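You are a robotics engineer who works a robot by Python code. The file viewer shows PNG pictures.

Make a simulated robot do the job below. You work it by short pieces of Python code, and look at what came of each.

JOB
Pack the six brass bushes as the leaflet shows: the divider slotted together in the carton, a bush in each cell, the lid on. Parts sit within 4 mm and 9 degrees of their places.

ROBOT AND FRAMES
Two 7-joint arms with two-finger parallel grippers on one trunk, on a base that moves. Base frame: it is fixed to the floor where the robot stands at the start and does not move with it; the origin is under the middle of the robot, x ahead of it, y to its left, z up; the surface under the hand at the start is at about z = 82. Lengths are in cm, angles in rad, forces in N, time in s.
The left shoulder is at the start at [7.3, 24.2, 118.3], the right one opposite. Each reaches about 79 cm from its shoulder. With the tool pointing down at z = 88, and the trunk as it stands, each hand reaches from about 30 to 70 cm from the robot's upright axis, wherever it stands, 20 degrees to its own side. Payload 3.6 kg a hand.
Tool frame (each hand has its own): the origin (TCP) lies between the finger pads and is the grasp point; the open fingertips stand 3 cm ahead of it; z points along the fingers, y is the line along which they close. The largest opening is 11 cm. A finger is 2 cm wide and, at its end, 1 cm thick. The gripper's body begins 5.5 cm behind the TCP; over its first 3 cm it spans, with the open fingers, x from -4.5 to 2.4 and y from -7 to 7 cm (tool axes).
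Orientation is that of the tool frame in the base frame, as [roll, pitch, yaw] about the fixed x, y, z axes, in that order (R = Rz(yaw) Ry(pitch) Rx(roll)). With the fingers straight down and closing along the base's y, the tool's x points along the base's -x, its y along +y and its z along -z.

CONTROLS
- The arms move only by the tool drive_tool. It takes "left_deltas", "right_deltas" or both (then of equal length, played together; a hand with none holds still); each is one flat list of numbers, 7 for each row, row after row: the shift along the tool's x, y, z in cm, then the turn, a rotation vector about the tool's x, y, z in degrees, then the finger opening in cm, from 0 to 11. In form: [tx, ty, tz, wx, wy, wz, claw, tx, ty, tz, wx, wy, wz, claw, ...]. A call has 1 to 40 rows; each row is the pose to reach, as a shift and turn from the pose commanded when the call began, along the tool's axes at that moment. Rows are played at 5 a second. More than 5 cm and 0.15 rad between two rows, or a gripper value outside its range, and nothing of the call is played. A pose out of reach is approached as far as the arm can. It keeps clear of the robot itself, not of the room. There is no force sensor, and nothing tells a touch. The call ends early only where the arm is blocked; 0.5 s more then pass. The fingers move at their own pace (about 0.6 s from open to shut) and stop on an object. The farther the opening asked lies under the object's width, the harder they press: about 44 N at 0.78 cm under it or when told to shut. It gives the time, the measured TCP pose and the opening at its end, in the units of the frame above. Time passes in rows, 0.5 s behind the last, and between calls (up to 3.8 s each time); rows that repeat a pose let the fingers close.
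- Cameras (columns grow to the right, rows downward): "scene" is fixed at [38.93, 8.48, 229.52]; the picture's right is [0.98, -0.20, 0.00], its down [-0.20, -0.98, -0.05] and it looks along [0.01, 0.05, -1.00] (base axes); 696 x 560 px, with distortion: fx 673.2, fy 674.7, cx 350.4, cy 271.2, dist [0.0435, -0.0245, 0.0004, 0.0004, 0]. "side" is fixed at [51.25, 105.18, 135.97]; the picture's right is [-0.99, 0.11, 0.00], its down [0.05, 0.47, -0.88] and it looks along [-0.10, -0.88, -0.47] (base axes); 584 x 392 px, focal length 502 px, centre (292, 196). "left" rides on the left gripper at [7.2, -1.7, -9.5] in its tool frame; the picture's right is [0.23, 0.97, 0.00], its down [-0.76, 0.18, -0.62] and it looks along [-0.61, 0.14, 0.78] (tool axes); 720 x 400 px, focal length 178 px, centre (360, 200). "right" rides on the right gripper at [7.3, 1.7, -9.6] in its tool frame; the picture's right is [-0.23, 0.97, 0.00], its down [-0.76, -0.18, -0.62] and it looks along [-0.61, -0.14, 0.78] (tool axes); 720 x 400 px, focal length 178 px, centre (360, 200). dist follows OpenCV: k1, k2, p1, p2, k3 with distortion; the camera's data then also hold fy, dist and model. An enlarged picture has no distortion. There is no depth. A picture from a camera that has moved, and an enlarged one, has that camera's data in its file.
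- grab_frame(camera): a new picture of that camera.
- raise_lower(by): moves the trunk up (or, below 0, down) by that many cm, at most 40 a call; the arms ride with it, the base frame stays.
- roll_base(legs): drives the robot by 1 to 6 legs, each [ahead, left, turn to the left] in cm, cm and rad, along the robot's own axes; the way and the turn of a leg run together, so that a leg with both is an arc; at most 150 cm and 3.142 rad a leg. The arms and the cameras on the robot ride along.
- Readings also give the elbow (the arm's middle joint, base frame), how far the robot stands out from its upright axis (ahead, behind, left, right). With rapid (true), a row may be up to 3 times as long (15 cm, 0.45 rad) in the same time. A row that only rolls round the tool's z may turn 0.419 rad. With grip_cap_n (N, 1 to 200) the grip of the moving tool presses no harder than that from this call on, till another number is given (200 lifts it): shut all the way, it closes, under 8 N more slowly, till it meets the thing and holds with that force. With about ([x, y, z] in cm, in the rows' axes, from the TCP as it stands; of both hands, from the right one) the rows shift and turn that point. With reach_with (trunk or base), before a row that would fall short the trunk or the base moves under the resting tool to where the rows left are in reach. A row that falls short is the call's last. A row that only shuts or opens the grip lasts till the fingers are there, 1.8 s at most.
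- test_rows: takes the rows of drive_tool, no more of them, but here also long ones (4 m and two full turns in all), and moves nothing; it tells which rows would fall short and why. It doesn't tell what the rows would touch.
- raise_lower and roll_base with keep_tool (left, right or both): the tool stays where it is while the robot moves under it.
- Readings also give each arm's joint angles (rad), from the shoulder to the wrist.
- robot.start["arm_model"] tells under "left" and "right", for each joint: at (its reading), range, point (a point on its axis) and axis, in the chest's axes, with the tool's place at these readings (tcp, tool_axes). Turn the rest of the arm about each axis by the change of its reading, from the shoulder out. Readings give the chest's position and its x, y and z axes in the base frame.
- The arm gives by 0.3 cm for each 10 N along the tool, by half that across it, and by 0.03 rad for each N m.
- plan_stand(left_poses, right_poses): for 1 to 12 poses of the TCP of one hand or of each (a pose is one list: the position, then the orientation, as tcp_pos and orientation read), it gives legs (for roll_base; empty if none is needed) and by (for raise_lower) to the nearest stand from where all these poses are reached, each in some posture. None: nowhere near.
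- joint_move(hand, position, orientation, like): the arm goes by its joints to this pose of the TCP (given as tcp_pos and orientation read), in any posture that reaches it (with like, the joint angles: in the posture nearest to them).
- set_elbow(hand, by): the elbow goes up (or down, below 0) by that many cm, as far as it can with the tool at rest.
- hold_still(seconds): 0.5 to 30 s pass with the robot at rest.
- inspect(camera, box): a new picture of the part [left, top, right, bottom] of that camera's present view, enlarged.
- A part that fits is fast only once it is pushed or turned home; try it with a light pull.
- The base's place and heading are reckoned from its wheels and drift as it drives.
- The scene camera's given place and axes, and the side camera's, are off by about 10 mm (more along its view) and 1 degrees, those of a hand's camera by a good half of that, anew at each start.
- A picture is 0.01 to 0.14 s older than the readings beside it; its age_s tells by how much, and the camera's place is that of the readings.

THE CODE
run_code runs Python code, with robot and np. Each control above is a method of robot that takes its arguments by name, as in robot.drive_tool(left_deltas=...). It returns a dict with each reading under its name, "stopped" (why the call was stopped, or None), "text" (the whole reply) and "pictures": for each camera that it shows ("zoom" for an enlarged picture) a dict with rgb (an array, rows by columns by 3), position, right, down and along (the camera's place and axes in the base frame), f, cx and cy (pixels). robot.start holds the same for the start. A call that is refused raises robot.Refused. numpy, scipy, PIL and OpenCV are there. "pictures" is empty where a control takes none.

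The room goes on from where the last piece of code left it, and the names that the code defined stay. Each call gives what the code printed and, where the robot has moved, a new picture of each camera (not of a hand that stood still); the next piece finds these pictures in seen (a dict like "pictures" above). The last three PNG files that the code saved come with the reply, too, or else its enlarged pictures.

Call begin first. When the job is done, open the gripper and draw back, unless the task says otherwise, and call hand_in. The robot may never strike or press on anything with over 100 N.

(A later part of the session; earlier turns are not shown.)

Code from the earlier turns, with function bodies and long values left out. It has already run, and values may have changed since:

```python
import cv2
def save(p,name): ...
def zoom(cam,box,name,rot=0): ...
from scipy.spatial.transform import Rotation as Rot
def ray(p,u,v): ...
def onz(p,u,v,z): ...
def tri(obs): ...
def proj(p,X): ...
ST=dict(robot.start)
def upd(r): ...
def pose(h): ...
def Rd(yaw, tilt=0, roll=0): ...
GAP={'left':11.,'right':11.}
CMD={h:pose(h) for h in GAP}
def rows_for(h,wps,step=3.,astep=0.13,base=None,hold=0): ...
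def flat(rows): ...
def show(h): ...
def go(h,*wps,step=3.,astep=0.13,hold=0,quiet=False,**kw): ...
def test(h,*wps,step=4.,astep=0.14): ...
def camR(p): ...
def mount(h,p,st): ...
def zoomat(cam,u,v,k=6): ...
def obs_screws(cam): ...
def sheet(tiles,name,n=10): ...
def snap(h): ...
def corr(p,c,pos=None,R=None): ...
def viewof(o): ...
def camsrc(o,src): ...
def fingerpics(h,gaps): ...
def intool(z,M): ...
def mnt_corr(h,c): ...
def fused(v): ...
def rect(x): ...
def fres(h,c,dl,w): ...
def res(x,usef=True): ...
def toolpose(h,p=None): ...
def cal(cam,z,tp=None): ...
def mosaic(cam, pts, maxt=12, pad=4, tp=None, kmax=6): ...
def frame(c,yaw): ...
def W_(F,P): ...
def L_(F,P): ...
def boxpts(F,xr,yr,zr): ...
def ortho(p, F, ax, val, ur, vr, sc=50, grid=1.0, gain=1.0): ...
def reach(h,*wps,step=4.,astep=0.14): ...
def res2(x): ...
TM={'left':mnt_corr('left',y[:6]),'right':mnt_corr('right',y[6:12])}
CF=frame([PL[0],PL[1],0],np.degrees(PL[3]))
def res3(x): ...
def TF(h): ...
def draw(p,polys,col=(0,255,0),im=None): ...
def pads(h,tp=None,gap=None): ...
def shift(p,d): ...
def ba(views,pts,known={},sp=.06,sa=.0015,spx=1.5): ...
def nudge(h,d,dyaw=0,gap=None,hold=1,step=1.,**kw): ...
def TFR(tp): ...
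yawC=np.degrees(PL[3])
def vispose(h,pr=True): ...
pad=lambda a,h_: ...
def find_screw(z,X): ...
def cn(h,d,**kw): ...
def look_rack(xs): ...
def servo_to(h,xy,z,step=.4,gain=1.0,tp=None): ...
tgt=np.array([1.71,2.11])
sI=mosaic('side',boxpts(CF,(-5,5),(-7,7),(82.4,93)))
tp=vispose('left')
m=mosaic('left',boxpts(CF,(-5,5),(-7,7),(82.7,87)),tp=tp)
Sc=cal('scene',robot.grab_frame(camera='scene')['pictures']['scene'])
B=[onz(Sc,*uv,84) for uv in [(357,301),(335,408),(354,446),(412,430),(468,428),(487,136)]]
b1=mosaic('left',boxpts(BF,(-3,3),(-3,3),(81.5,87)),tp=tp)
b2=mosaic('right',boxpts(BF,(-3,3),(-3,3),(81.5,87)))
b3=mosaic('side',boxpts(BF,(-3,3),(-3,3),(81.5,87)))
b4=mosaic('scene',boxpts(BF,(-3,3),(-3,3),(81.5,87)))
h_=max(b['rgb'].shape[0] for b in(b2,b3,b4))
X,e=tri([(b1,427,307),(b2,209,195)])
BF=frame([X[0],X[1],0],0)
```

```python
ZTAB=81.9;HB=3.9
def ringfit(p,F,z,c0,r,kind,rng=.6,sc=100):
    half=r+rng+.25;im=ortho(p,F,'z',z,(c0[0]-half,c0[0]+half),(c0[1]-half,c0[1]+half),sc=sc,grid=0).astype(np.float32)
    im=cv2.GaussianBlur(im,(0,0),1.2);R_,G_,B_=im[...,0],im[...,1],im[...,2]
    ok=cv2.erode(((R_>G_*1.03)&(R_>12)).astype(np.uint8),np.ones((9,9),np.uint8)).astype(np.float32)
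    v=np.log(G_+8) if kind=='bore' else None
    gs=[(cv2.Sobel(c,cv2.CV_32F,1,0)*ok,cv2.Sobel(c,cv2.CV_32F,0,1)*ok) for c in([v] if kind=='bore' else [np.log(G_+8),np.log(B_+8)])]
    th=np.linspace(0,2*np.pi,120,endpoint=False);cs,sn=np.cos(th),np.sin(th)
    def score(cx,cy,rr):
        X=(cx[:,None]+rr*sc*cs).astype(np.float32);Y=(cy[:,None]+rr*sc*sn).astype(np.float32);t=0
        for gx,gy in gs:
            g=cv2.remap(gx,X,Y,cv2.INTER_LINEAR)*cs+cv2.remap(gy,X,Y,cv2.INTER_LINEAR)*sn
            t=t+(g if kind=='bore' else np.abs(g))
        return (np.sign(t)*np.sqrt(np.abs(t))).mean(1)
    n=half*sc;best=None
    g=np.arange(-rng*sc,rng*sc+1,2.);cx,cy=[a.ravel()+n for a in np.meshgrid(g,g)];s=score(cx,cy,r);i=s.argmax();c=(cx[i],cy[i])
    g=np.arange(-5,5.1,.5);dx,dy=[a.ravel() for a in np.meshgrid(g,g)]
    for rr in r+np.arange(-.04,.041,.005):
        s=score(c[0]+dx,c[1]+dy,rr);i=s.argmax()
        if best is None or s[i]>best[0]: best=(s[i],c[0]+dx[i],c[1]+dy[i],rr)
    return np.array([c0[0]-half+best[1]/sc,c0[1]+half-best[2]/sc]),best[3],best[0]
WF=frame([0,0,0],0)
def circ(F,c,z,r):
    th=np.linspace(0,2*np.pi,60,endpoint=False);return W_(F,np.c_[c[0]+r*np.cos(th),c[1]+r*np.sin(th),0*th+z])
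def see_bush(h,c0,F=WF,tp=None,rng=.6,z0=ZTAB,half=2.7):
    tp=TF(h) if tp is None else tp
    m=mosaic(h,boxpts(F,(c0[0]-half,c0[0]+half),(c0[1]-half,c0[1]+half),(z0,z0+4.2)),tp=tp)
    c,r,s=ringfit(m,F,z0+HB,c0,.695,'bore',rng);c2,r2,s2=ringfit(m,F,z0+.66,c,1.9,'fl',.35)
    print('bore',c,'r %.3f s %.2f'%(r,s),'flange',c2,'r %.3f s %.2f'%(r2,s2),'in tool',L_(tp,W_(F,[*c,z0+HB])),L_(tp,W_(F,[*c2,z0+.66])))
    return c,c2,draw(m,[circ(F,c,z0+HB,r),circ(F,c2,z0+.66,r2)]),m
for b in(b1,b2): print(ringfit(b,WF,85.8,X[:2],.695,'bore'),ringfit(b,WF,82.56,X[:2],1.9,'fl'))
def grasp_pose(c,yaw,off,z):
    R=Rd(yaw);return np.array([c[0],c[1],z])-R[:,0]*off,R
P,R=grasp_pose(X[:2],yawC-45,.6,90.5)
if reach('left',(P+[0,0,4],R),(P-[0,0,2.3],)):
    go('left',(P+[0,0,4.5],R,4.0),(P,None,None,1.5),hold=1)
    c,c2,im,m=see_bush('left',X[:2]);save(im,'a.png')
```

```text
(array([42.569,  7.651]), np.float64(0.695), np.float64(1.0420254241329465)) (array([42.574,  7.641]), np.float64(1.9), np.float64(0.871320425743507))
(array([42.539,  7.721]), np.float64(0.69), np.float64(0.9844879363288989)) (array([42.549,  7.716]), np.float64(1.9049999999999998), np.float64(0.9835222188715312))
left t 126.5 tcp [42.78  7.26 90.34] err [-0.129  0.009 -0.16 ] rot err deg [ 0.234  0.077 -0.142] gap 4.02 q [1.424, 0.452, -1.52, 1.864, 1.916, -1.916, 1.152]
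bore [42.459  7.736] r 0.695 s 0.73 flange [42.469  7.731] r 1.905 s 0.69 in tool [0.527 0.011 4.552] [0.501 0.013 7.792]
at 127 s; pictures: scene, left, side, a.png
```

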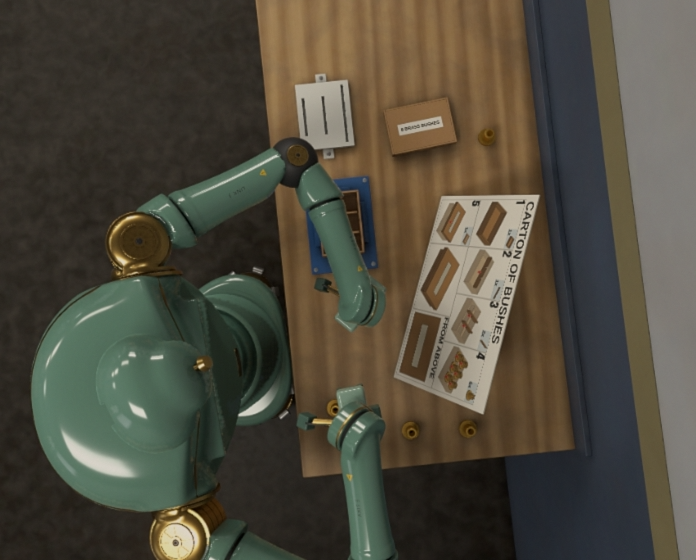

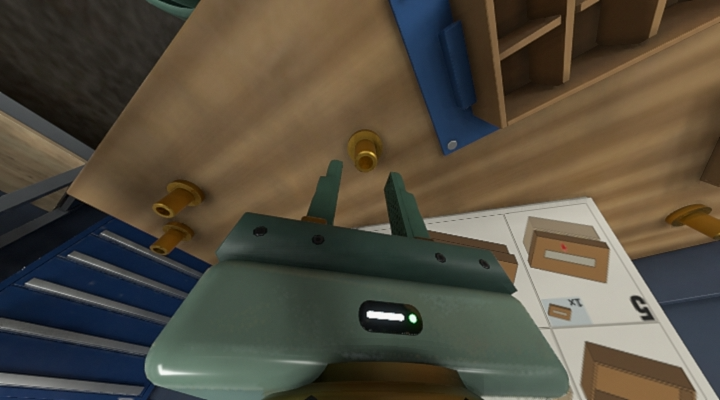

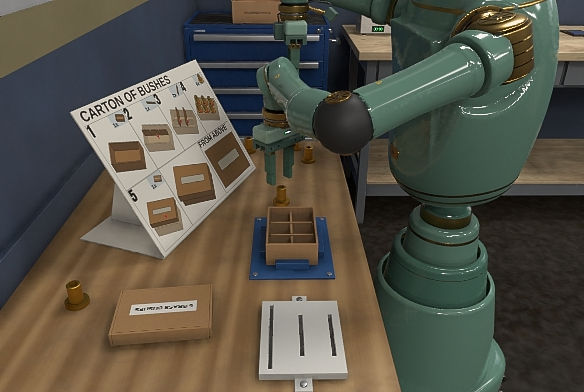

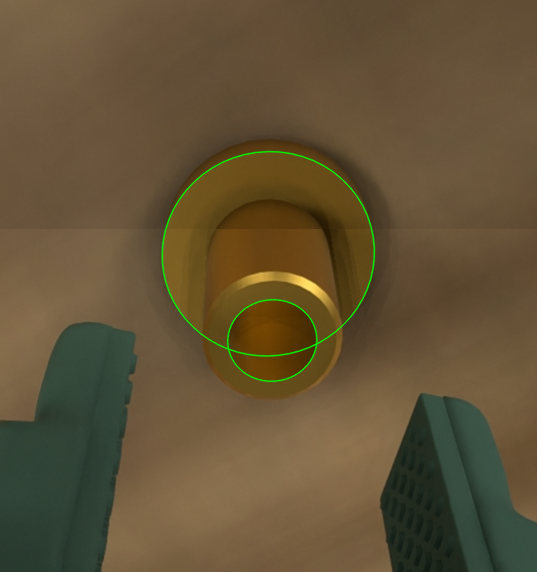

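```python
def align_bush(h,c,off,z,gap=None,step=.7):
    tp=TF(h);c_t=L_(tp,[*c,ZTAB+HB]);d=tp[1]@np.array([c_t[0]-off,c_t[1],0]);d[2]=z-tp[0][2]
    nudge(h,d,gap=gap,step=step)
align_bush('left',c,.6,88.2,gap=3.0)
c,c2,im,m=see_bush('left',c);print(TF('left')[0])
nudge('left',[0,0,0],gap=0,hold=3,grip_cap_n=25)
c,c2,im1,m=see_bush('left',c);tpG=TF('left');print(tpG[0])
nudge('left',[0,0,.6],step=.3)
def ride(tp,F0=WF):
    R=tp[1]@tpG[1].T;return (tp[0]+R@(F0[0]-tpG[0]),R@F0[1])
tp=TF('left');c_,c2_,im2,m=see_bush('left',c,F=ride(tp),tp=tp)
h_=max(i.shape[0] for i in(im,im1,im2));save(np.hstack([pad(i,h_) for i in(im,im1,im2)]),'a.png')
s_=mosaic('side',boxpts(frame([*c,0],0),(-4,4),(-3,3),(81.5,90)));r_=mosaic('right',boxpts(frame([*c,0],0),(-4,4),(-3,3),(81.5,90)))
h_=max(s_['rgb'].shape[0],r_['rgb'].shape[0]);save(np.hstack([pad(s_['rgb'],h_),pad(r_['rgb'],h_)]),'b.png')
```

```text
left t 127.6 tcp [42.94  7.24 88.42] err [-0.025  0.038  0.07 ] rot err deg [ 0.198  0.21  -0.085] gap 3.01 q [1.374, 0.445, -1.513, 1.841, 1.862, -1.906, 1.129]
bore [42.669  7.676] r 0.705 s 0.68 flange [42.674  7.676] r 1.925 s 0.68 in tool [0.524 0.05  2.605] [0.505 0.055 5.845]
[42.975  7.232 88.402]
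left t 129.0 tcp [42.89  7.27 88.38] err [-0.075  0.068  0.03 ] rot err deg [ 0.045 -0.231  0.03 ] gap 2.1 q [1.372, 0.449, -1.513, 1.85, 1.852, -1.902, 1.133]
bore [42.554  7.721] r 0.705 s 0.60 flange [42.574  7.711] r 1.925 s 0.67 in tool [0.562 0.028 2.553] [0.547 0.027 5.793]
[42.884  7.27  88.353]
left t 130.1 tcp [43.02  7.15 88.89] err [ 0.055 -0.052 -0.06 ] rot err deg [ 0.045 -0.231  0.03 ] gap 2.1 q [1.389, 0.447, -1.513, 1.854, 1.873, -1.911, 1.141]
bore [42.554  7.721] r 0.705 s 0.60 flange [42.569  7.721] r 1.920 s 0.64 in tool [0.562 0.028 2.553] [0.558 0.03  5.793]
at 130 s; pictures: scene, left, side, a.png, b.png
```

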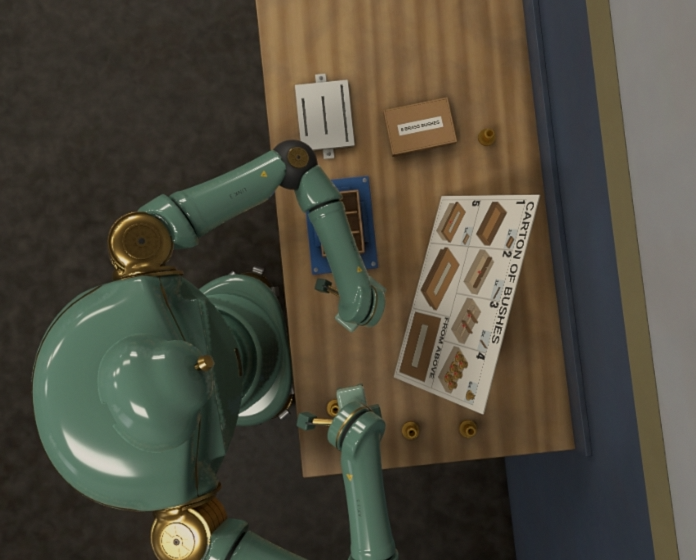

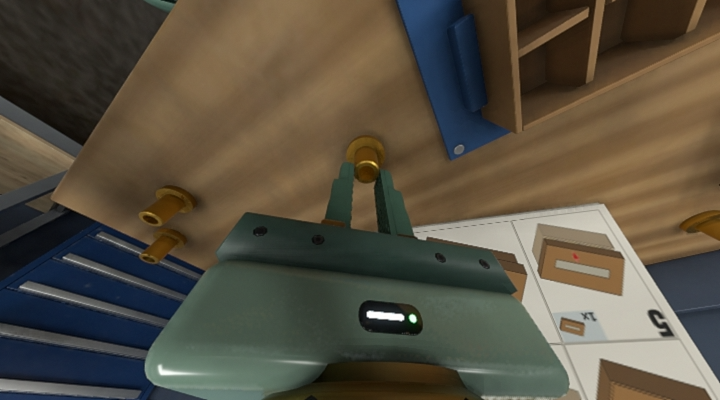

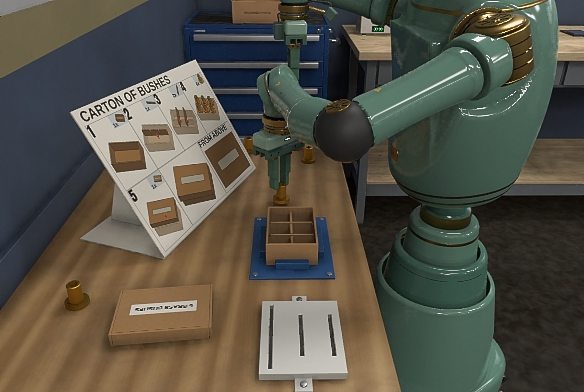

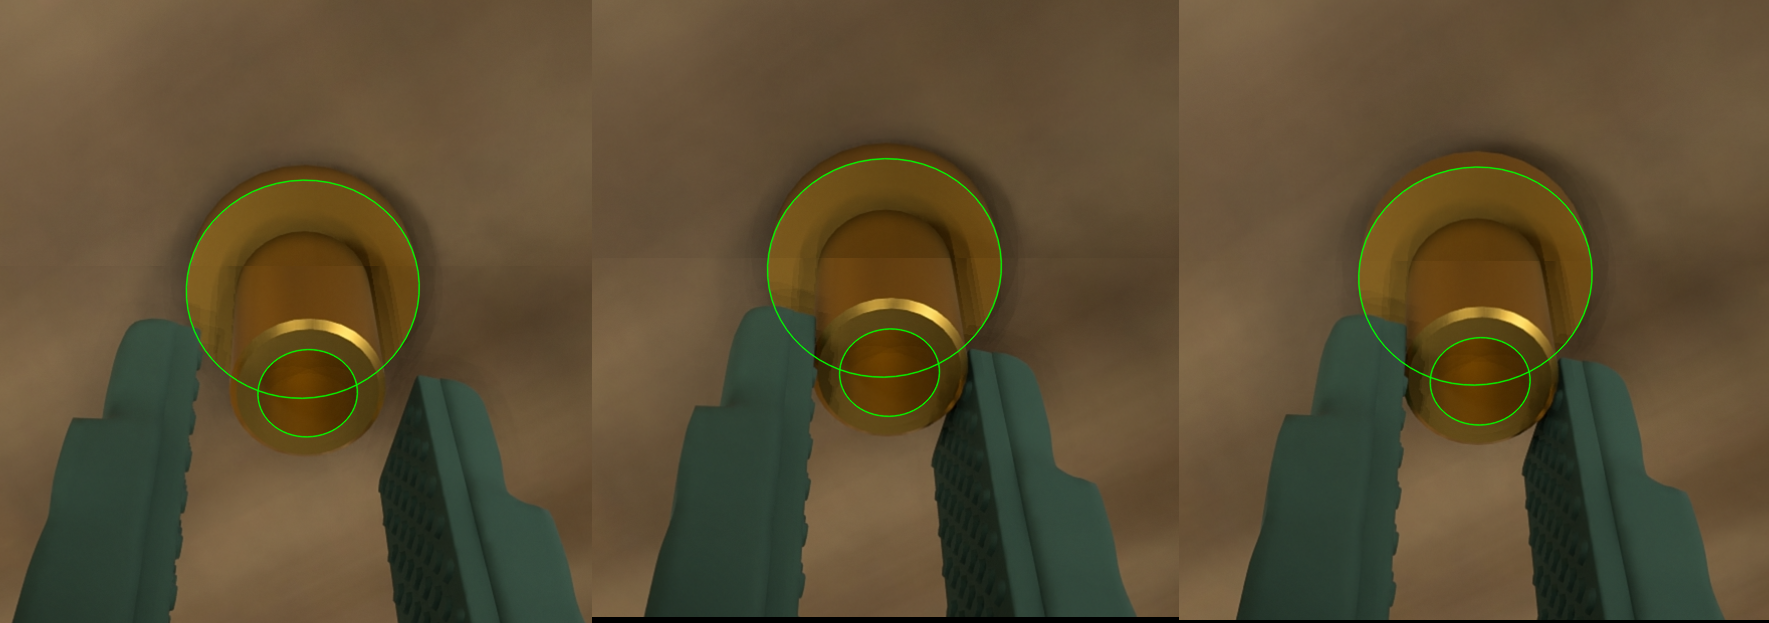

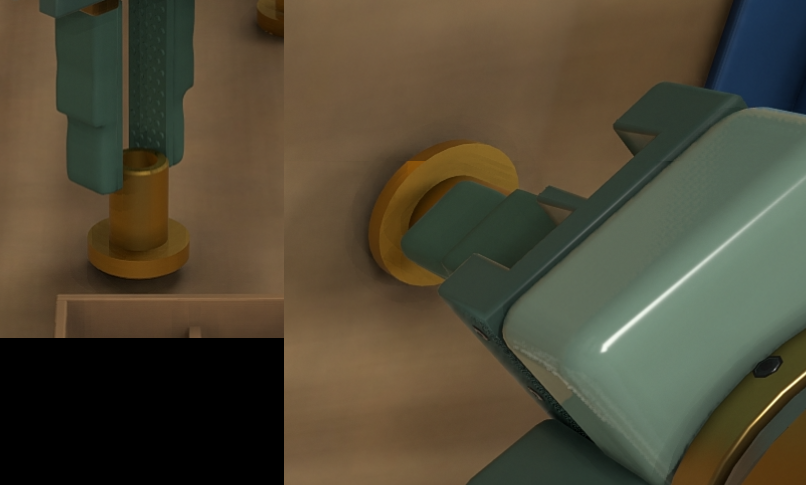

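```python
def inhand(h,g,tp=None):
    # g: guess of the bore centre in tool axes; returns bore and flange-bottom centres in tool axes
    tp=TF(h) if tp is None else tp;R=tp[1]@np.diag([-1.,1,-1]);F=(W_(tp,g)-R@[0,0,HB],R)
    m=mosaic(h,boxpts(F,(-2.7,2.7),(-2.7,2.7),(0,4.2)),tp=tp)
    c,r,s=ringfit(m,F,HB,(0,0),.695,'bore',.4);c2,r2,s2=ringfit(m,F,.66,c,1.9,'fl',.35);cam=TM[h][0]
    a=L_(tp,W_(F,[*c,HB]));b=L_(tp,W_(F,[*c2,.66]));b=cam+(b-cam)*1.902/r2;za=b[2]-(HB-.66);a=cam+(a-cam)*(za-cam[2])/(a[2]-cam[2])
    bot=b+(b-a)*.66/(HB-.66)
    print('in hand: top',a,'bottom',bot,'r',round(r,3),round(r2,3),'s %.2f %.2f'%(s,s2))
    return a,bot,draw(m,[circ(F,c,HB,r),circ(F,c2,.66,r2)])
top,bot,im=inhand('left',[.635,0,2.41])
CELL={'-+':(-2.23,4.39),'++':(2.23,4.39),'-0':(-2.23,-.11),'+0':(2.23,-.11),'--':(-2.23,-4.5),'+-':(2.23,-4.5)}
def over(cell,R,bot,zb):
    return W_(CF,[*CELL[cell],zb])-R@bot
R=Rd(yawC-45);p0=CMD['left'][0];P=over('-+',R,bot,87.1)
go('left',([p0[0],p0[1],95],None,None,1.5),(P+[0,0,1.5],R,None,2),(P,None,None,.7),hold=1)
tp=vispose('left');top,bot,im=inhand('left',top,tp);print('bush bottom in carton',L_(CF,W_(tp,bot)))
def look_cell(h,cell,tp,z=85.88,half=3.3):
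    cx,cy=CELL[cell];m=mosaic(h,boxpts(CF,(cx-half,cx+half),(cy-half,cy+half),(82.7,90)),tp=tp)
    return ortho(m,CF,'z',z,(cx-half,cx+half),(cy-half,cy+half),sc=100,grid=.5,gain=1.3)
save(np.hstack([look_cell('left','-+',tp),look_cell('left','-+',tp,z=86.8)]),'a.png');save(im,'b.png')
save(mosaic('side',boxpts(CF,(-5,5),(-7,7),(82.4,93))),'c.png')
```

```text
in hand: top [0.654 0.001 2.384] bottom [0.621 0.002 6.284] r 0.695 1.905 s 0.59 0.63
left t 134.3 tcp [40.73 29.45 93.38] err [-0.041 -0.05  -0.004] rot err deg [-0.066 -0.1   -0.085] gap 2.1 q [1.384, 1.154, -1.375, 2.135, 1.99, -1.873, 0.693]
vis [0, 2, 3] shift [-0.073  0.094 -0.061] res [-0.1 -0.1  0.  -0.3  0.1  0. ] | tcp in carton [-1.883  3.98  93.321] rot vs cmd [ 0.017 -0.131 -0.123] cmd [-1.792  3.95  93.384]
in hand: top [0.45  0.057 2.752] bottom [ 0.776 -0.044  6.652] r 0.695 1.86 s 0.87 0.98
bush bottom in carton [-2.447  4.502 86.668]
at 134 s; pictures: scene, left, side, a.png, b.png, c.png
```

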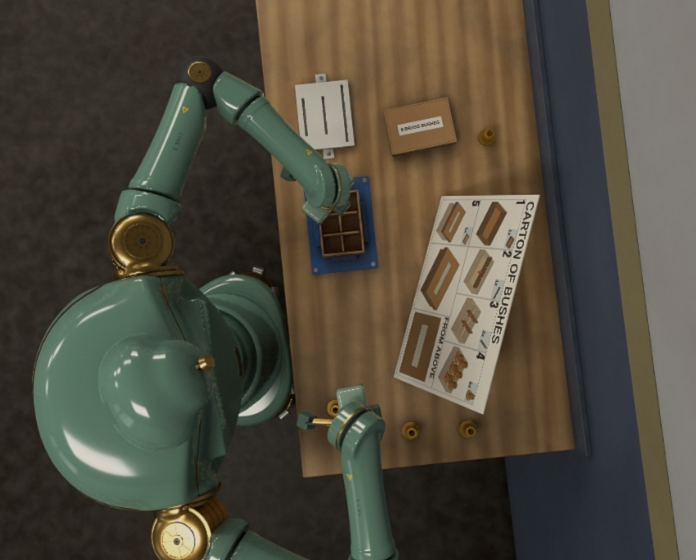

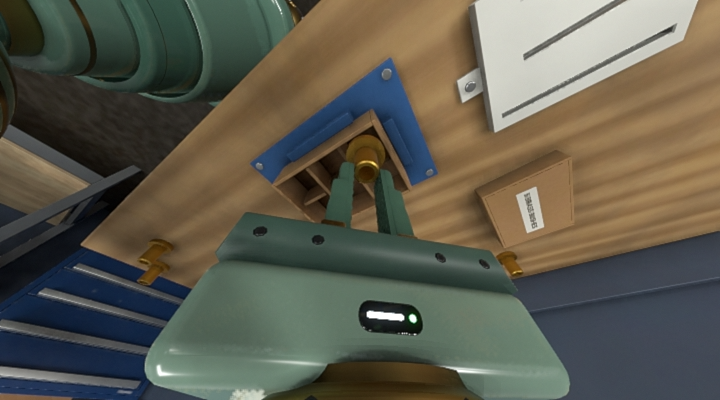

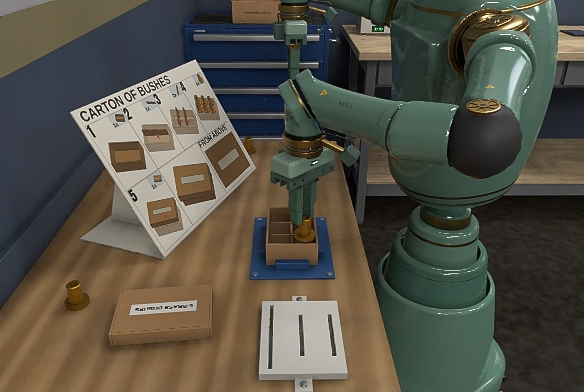

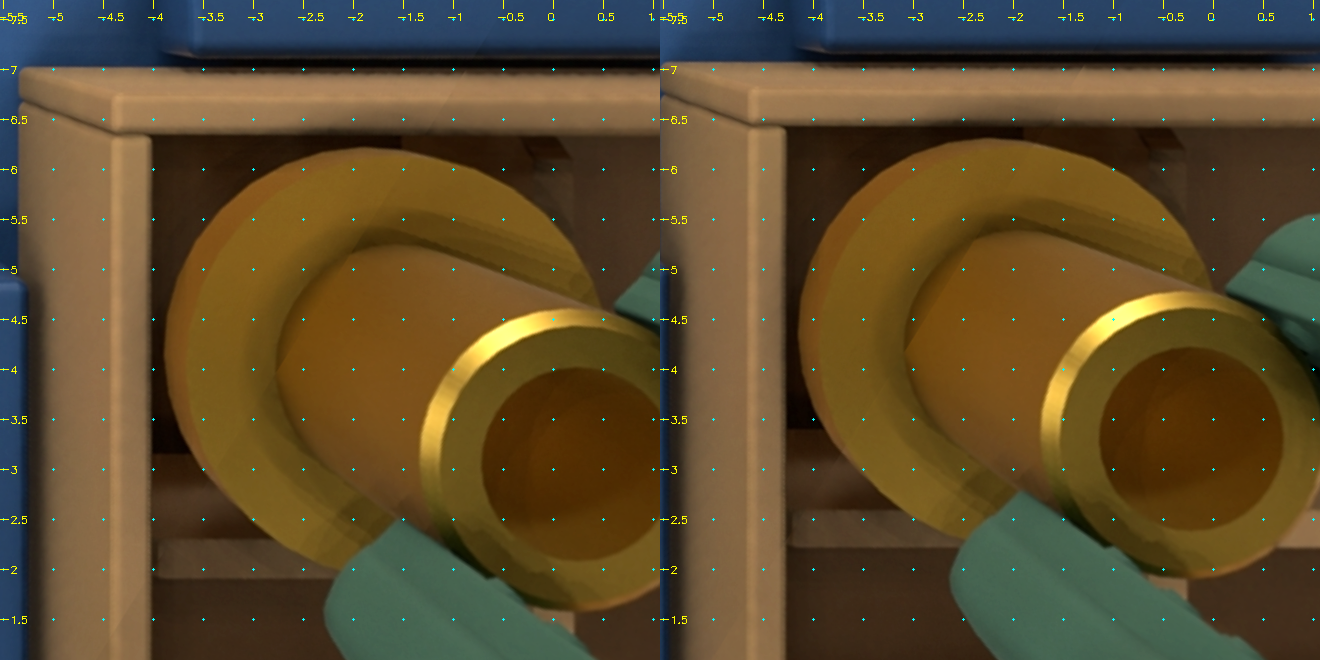

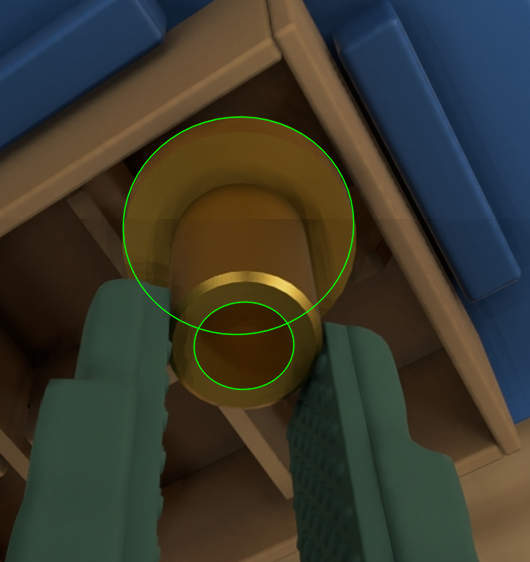

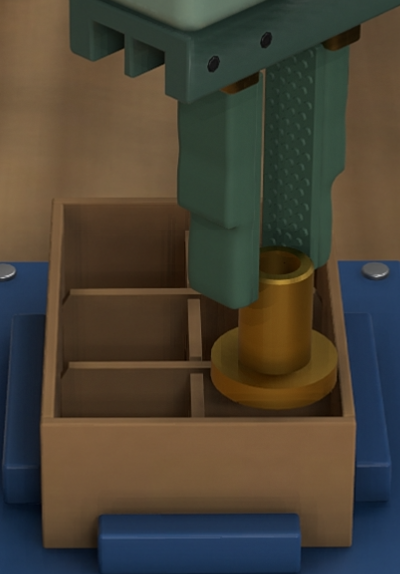

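```python
bot=np.array([0.621,0.002,6.284])
def lower_bush(h,cell,bot,plan,tp=None):
    tp=vispose(h,False) if tp is None else tp
    for zb,g,st in plan:
        b=L_(CF,W_(tp,bot));d=np.r_[(np.array(CELL[cell])-b[:2])*g,zb+bot[2]-CMD[h][0][2]]
        cn(h,d,step=st,quiet=True);tp=vispose(h,False);b=L_(CF,W_(tp,bot))
        print('aim z %.2f'%zb,'bottom',b,'off',b[:2]-CELL[cell],'gap',ST[h+'_finger_gap'])
        if b[2]-zb>.3: print('resisted');break
    return tp
tp=lower_bush('left','-+',bot,[(86.95,1,.3),(86.15,.6,.3),(85.4,.4,.2)],tp)
save(look_cell('left','-+',tp),'a.png')
save(mosaic('side',boxpts(CF,(-5,5),(-7,7),(82.4,93))),'c.png')
```

```text
aim z 86.95 bottom [-2.223  4.361 86.858] off [ 0.007 -0.029] gap 2.1
aim z 86.15 bottom [-2.199  4.427 86.15 ] off [0.031 0.037] gap 2.1
aim z 85.40 bottom [-2.242  4.388 85.431] off [-0.012 -0.002] gap 2.1
at 137 s; pictures: scene, left, side, a.png, c.png
```

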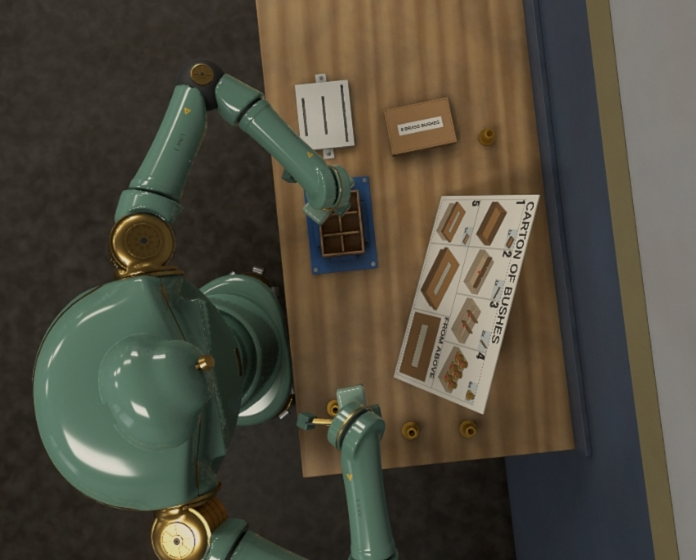

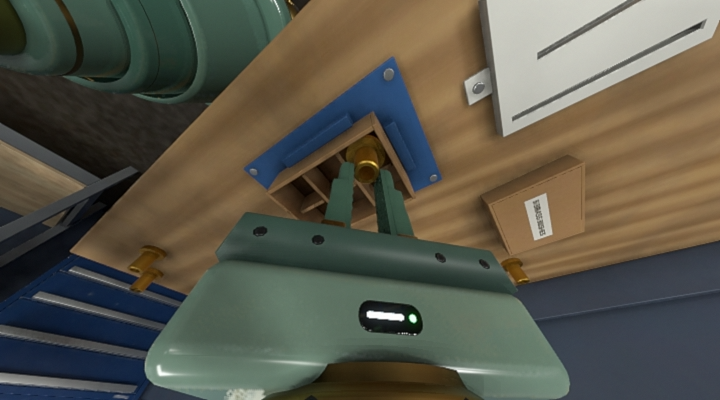

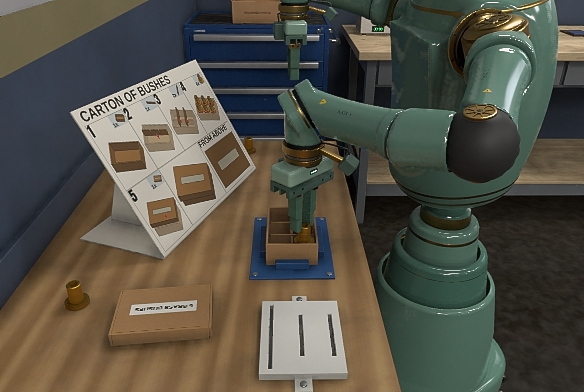

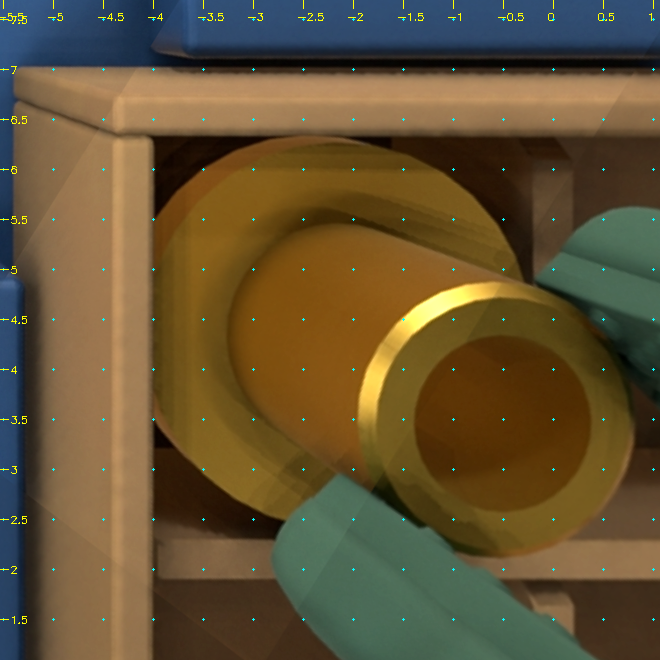

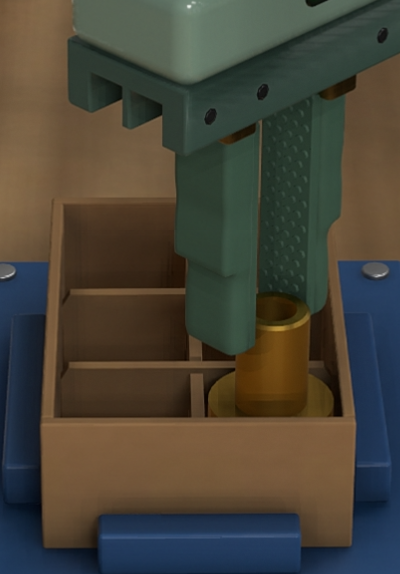

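```python
tp=lower_bush('left','-+',bot,[(83.7,0,.4),(83.0,.3,.25),(82.65,0,.15)],tp)
save(mosaic('left',boxpts(CF,(-5.5,1),(1,7.5),(82.7,89)),tp=tp),'a.png')
save(mosaic('side',boxpts(CF,(-5,5),(-7,7),(82.4,93))),'c.png')
```

```text
aim z 83.70 bottom [-2.211  4.512 83.718] off [0.019 0.122] gap 2.1
aim z 83.00 bottom [-2.276  4.433 82.926] off [-0.046  0.043] gap 2.1
aim z 82.65 bottom [-2.21   4.415 82.837] off [0.02  0.025] gap 2.09
at 140 s; pictures: scene, left, side, a.png, c.png
```

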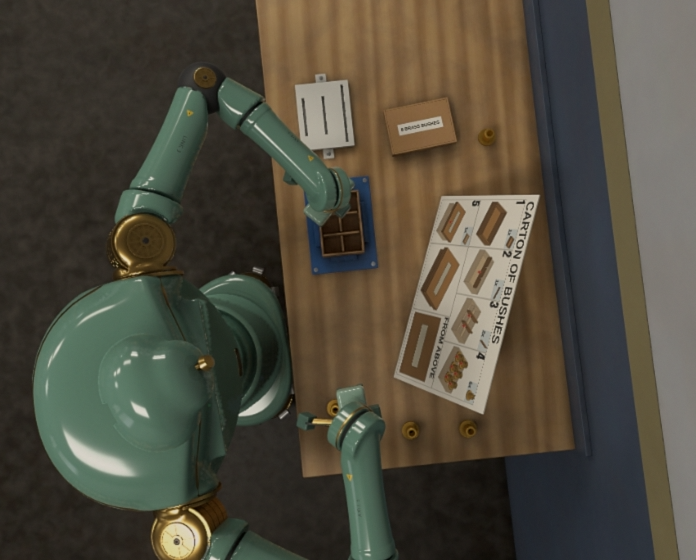

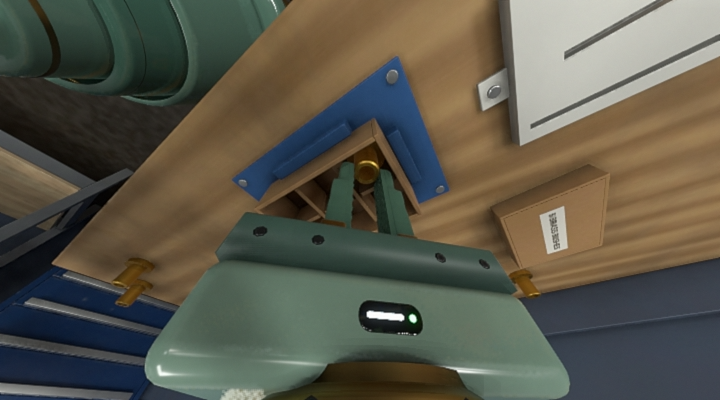

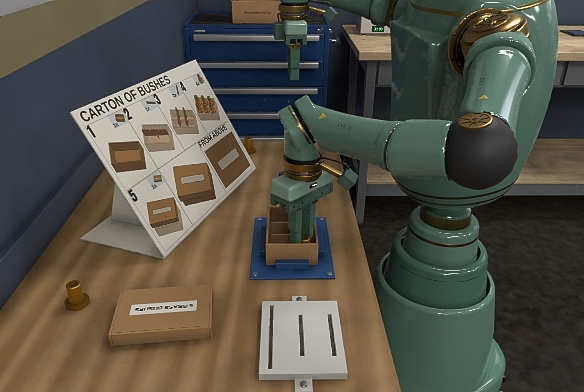

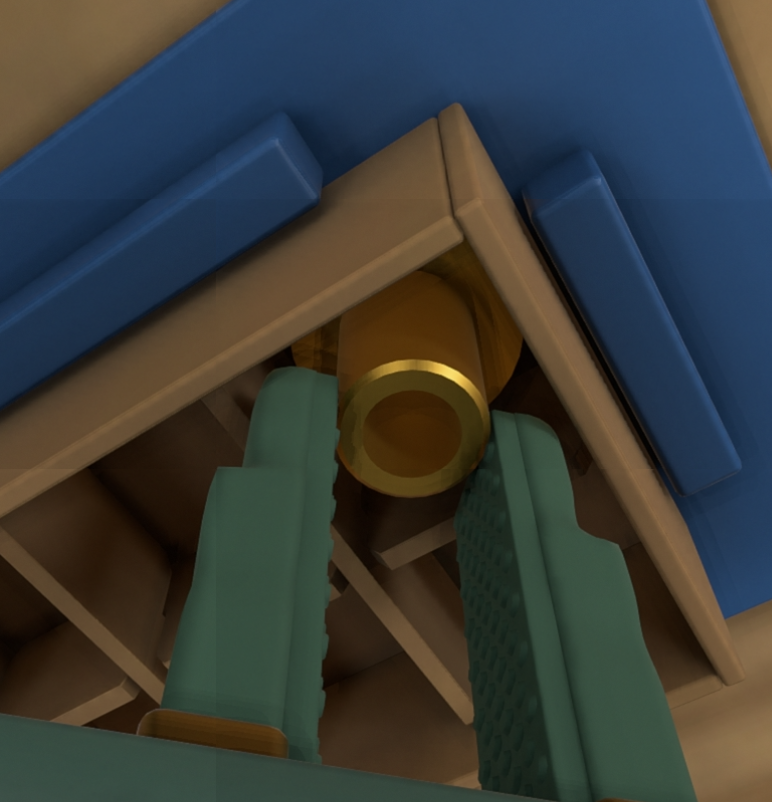

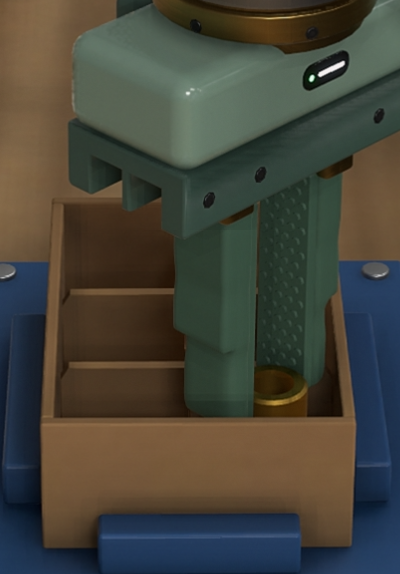

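```python
cn('left',[0,0,.1],gap=2.55,hold=2)
cn('left',[0,0,6],step=1.0)
tp=vispose('left');c,c2,im,m=see_bush('left',CELL['-+'],F=CF,tp=tp,z0=82.72);save(im,'a.png')
def pl(P,R): return [round(float(v),3) for v in list(P)+list(Rot.from_matrix(R).as_euler('xyz'))]
B[5]=np.array([78.5,38.8,84])
L5=[pl([78.1,38.4,z],Rd(y_)) for z in(88.2,95) for y_ in(40,)]+[pl(W_(CF,[2,4,z]),Rd(40)) for z in(89,96)]
print(robot.plan_stand(left_poses=L5)['text'])
RP=[pl([*B[i][:2],z],Rd(0)) for i in(1,2,3,4) for z in(88.2,)]+[pl([*B[4][:2],96],Rd(0))]+[pl(W_(CF,[x_,0,z]),Rd(yawC)) for x_ in(-2.2,2.2) for z in(89,96)]+[pl(W_(CF,[-2,-4,95]),Rd(40)),pl(W_(CF,[2,-4,95]),Rd(-50))]
print(robot.plan_stand(right_poses=RP)['text'])
print(robot.plan_stand(right_poses=RP,left_poses=L5)['text'])
```

```text
left t 141.1 tcp [40.81 29.47 88.98] err [-0.009  0.042 -0.054] rot err deg [-0.036 -0.224 -0.084] gap 2.56 q [1.278, 1.131, -1.391, 2.089, 1.843, -1.768, 0.628]
left t 142.7 tcp [40.84 29.55 95.05] err [0.021 0.122 0.016] rot err deg [-0.05  -0.386 -0.084] gap 2.56 q [1.424, 1.159, -1.363, 2.142, 2.053, -1.92, 0.716]
vis [0, 2, 3] shift [-0.083  0.06  -0.005] res [ 0.  -0.1 -0.3 -0.3  0.2  0.1] | tcp in carton [-1.818  4.011 95.081] rot vs cmd [-0.005 -0.291 -0.158] cmd [-1.739  3.882 95.034]
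bore [-2.205  4.46 ] r 0.695 s 0.92 flange [-2.02   4.335] r 1.875 s 0.54 in tool [0.619 0.01  8.459] [ 0.411  0.041 11.7  ]
legs: [[15.0, 37.5, 0.0], [0.0, 0.0, -0.524]]
by: 0.0
legs: [[7.5, 15.0, 0.0], [0.0, 0.0, 0.262]]
by: 10.0
legs: None
by: None
at 143 s; pictures: scene, left, side, a.png
```

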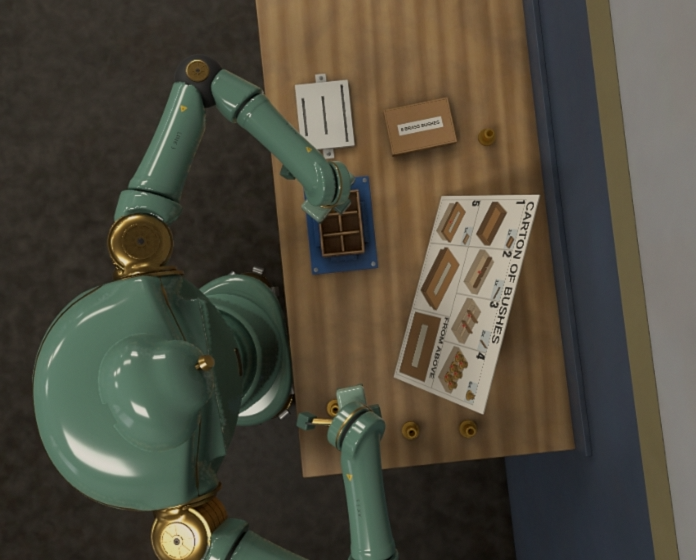

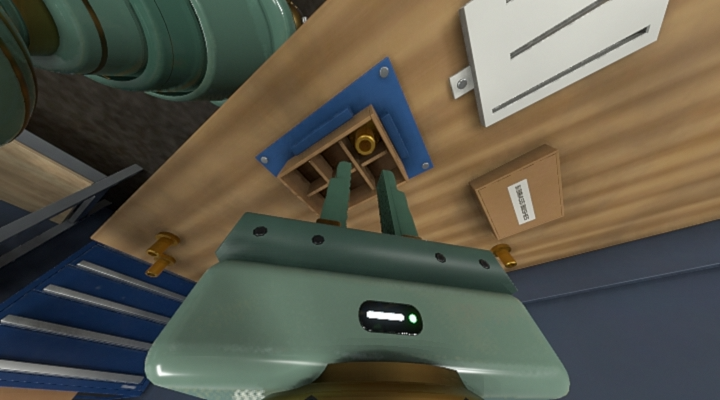

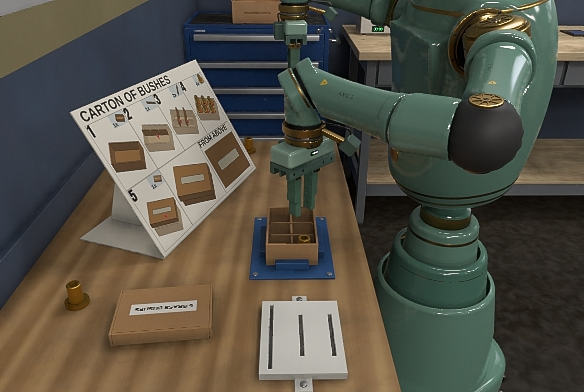

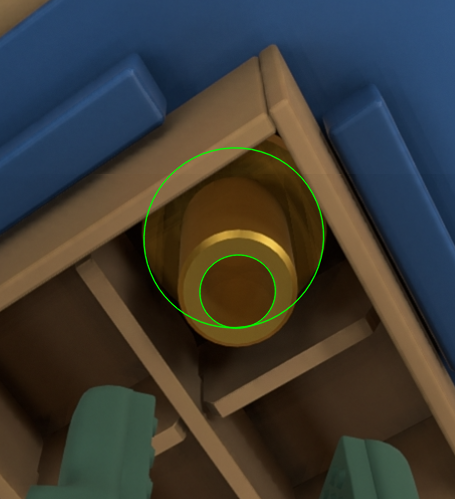

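```python
def test1(h,P,R):
    p0,R0=CMD[h];row=list(R0.T@(np.array(P)-p0))+list(Rot.from_matrix(R0.T@R).as_rotvec(degrees=True))+[GAP[h]]
    print(robot.test_rows(**{h+'_deltas':flat([row])})['text'])
test1('left',[78.1,38.4,88.2],Rd(40))
test1('left',[78.1,38.4,88.2],Rd(10,20))
test1('left',[77,38.4,87],Rd(10,45))
print('table edge',[onz(Sc,*uv,81.9) for uv in[(303,477),(290,345),(270,130),(257,0)]])
print('base',[onz(Sc,*uv,z) for uv,z in[((258,270),8),((288,413),8),((292,360),25)]])
zoom('scene',[180,240,340,450],'a.png');zoom('side',[340,140,584,392],'b.png')
p=robot.grab_frame(camera='left')['pictures']['left'];zoom('left',[0,0,330,260],'c.png')
```

```text
left hand would fall short: row 1 (row 1: the arm is stretched; short by 12.7 cm and 0.506 rad; no clear posture reaches the last pose from here; it does with the base 10.0 cm ahead and 0.0 to the left and the trunk moved by -30.0; with reach_with the robot looks for a place from which the rows are in reach)
left hand would fall short: row 1 (row 1: the arm is stretched; short by 7.5 cm and 0.209 rad; the last pose is in reach with the trunk moved by -15.0 cm; with reach_with the robot looks for a place from which the rows are in reach)
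every row is in reach
table edge [array([ 23.593, -28.099,  81.9  ]), array([26.049,  0.97 , 81.9  ]), array([30.526, 49.692, 81.9  ]), array([33.122, 79.663, 81.9  ])]
base [array([13.591, 24.444,  8.   ]), array([ 14.815, -24.002,   8.   ]), array([20.806, -6.054, 25.   ])]
at 143 s; pictures: scene, side, a.png, b.png, c.png
```

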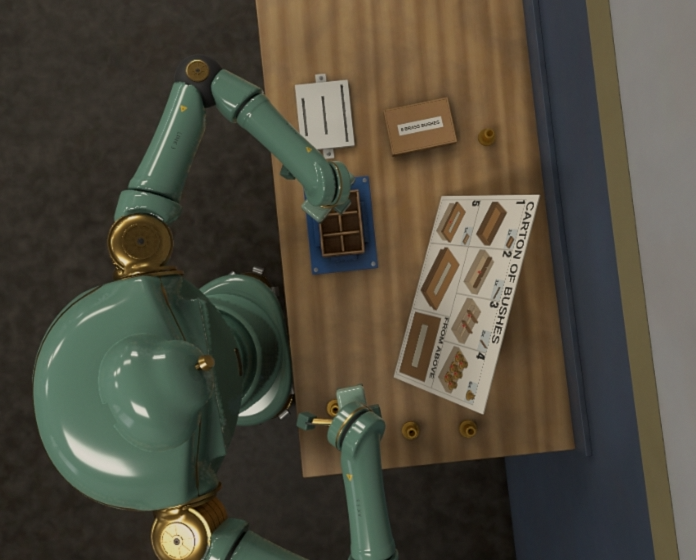

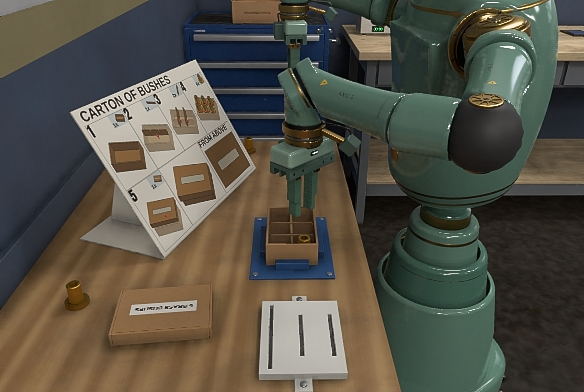

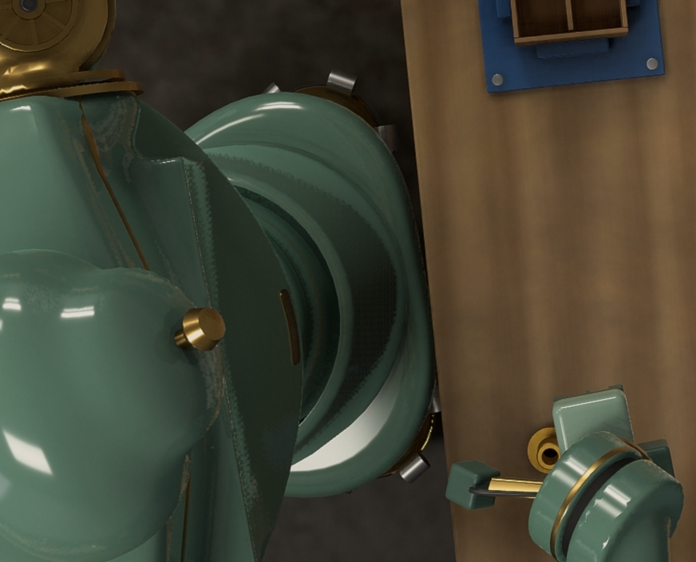

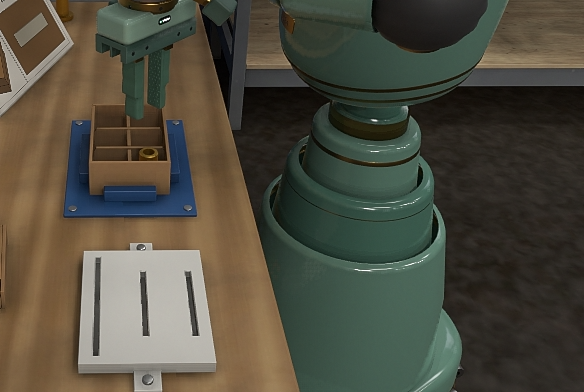

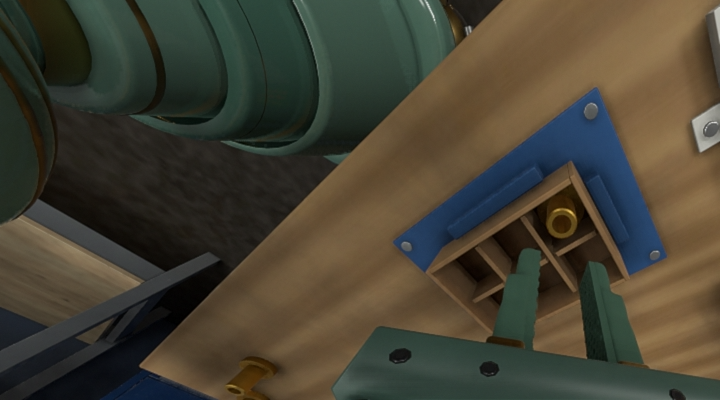

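```python
go('left',([42,48,106],Rd(-20),4.0),quiet=True)
for dy in(13,16):
    d=np.array([0,dy,0]);print('dy',dy)
    for name,P,R in [('B%d'%i,np.array([*B[i][:2],88.2]),Rd(y_)) for i,y_ in((1,-5),(2,-5),(3,-5),(4,-5))]+[(c_,W_(CF,[*CELL[c_],89]),Rd(yawC+y_)) for c_,y_ in(('-0',0),('+0',0),('--',45),('+-',-45),('--',-135))]:
        print(name,reach('right',(P-d+[0,0,8],R),(P-d,)))
```

```text
dy 13
B1 True
B2 True
B3 True
right hand would fall short: row 9, 10, 11, 12 (row 9: joint 7 at its end (1 is at the shoulder); short by 3.2 cm and 0.0 rad; another posture of the arm reaches the last pose; with reach_with the robot looks for a place from which the rows are in reach)
B4 False
-0 True
+0 True
-- True
+- True
-- True
dy 16
B1 True
B2 True
B3 True
right hand would fall short: row 8, 9, 10, 11, 12 (row 8: joint 7 at its end (1 is at the shoulder); short by 1.4 cm and 0.0 rad; another posture of the arm reaches the last pose; with reach_with the robot looks for a place from which the rows are in reach)
B4 False
-0 True
+0 True
-- True
+- True
-- True
at 145 s; pictures: scene, left, side
```

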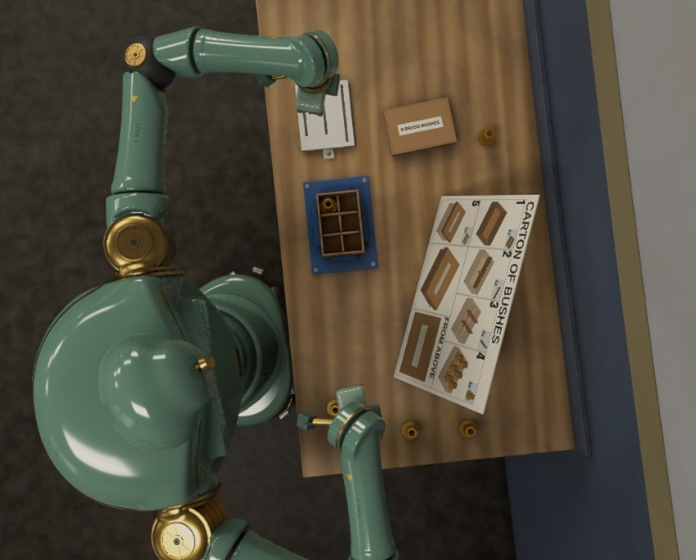

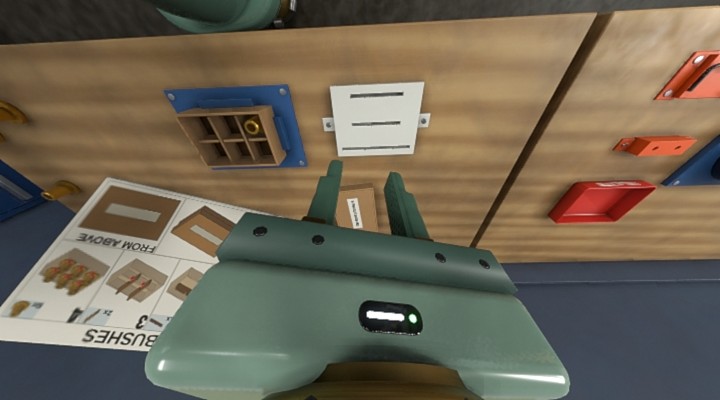

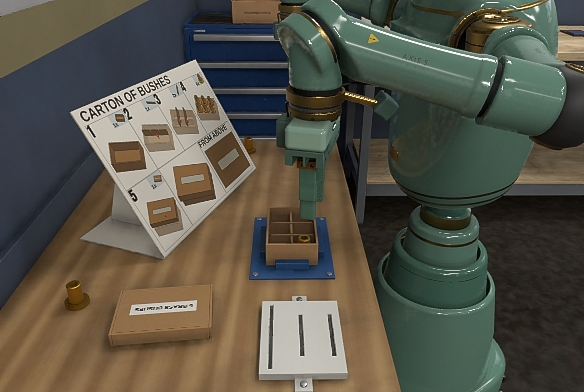

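```python
za=cal('scene',zoom('scene',[385,350,505,445],'a.png'));zb=cal('side',zoom('side',[170,45,290,190],'b.png'))
Sd=cal('side',robot.grab_frame(camera='side')['pictures']['side'])
print('leaflet',[tri([(Sc,*a),(Sd,*b)]) for a,b in [((541,195),(70,110)),((484,413),(197,61)),((441,196),(163,258)),((394,377),(256,166))]])
def rebase():
    for h in CMD: CMD[h]=toolpose(h)
r=upd(robot.roll_base(legs=[[0,13,0]]));print(r['text']);rebase()
```

```text
leaflet [(array([ 79.542,  20.685, 108.661]), [0.15, 0.15]), (array([ 61.034, -17.079, 107.351]), [0.39, 0.39]), (array([66.069, 27.598, 82.138]), [0.17, 0.17]), (array([ 47.582, -10.388,  82.186]), [0.03, 0.03])]
t: 146.7
left_tcp_pos: [42.01, 61.11, 106.04]
left_orientation: [-3.139, 0.002, 2.795]
left_finger_gap: 3.99
left_joint angles: [1.639, 1.433, -1.258, 1.772, 2.419, -2.258, 0.808]
left_elbow: [14.5, 67.49, 118.29]
right_tcp_pos: [37.82, 0.93, 108.16]
right_orientation: [-3.141, 0.002, -3.141]
right_finger_gap: 4.0
right_joint angles: [1.911, 0.641, -1.464, 2.14, -2.018, 2.058, -2.316]
right_elbow: [33.48, -27.62, 123.42]
trunk travel left (down, up): [-29.7, 46.6]
robot x, y, heading: [-0.12, 12.51, -0.0]
stands out: [47.6, 27.3, 60.9, 46.7]
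chest position: [5.45, 13.02, 118.51]
chest axes: [[0.9887, -0.002, -0.1502], [0.0018, 1.0, -0.0011], [0.1502, 0.0008, 0.9887]]
at 147 s; pictures: scene, right, left, side, a.png, b.png
```

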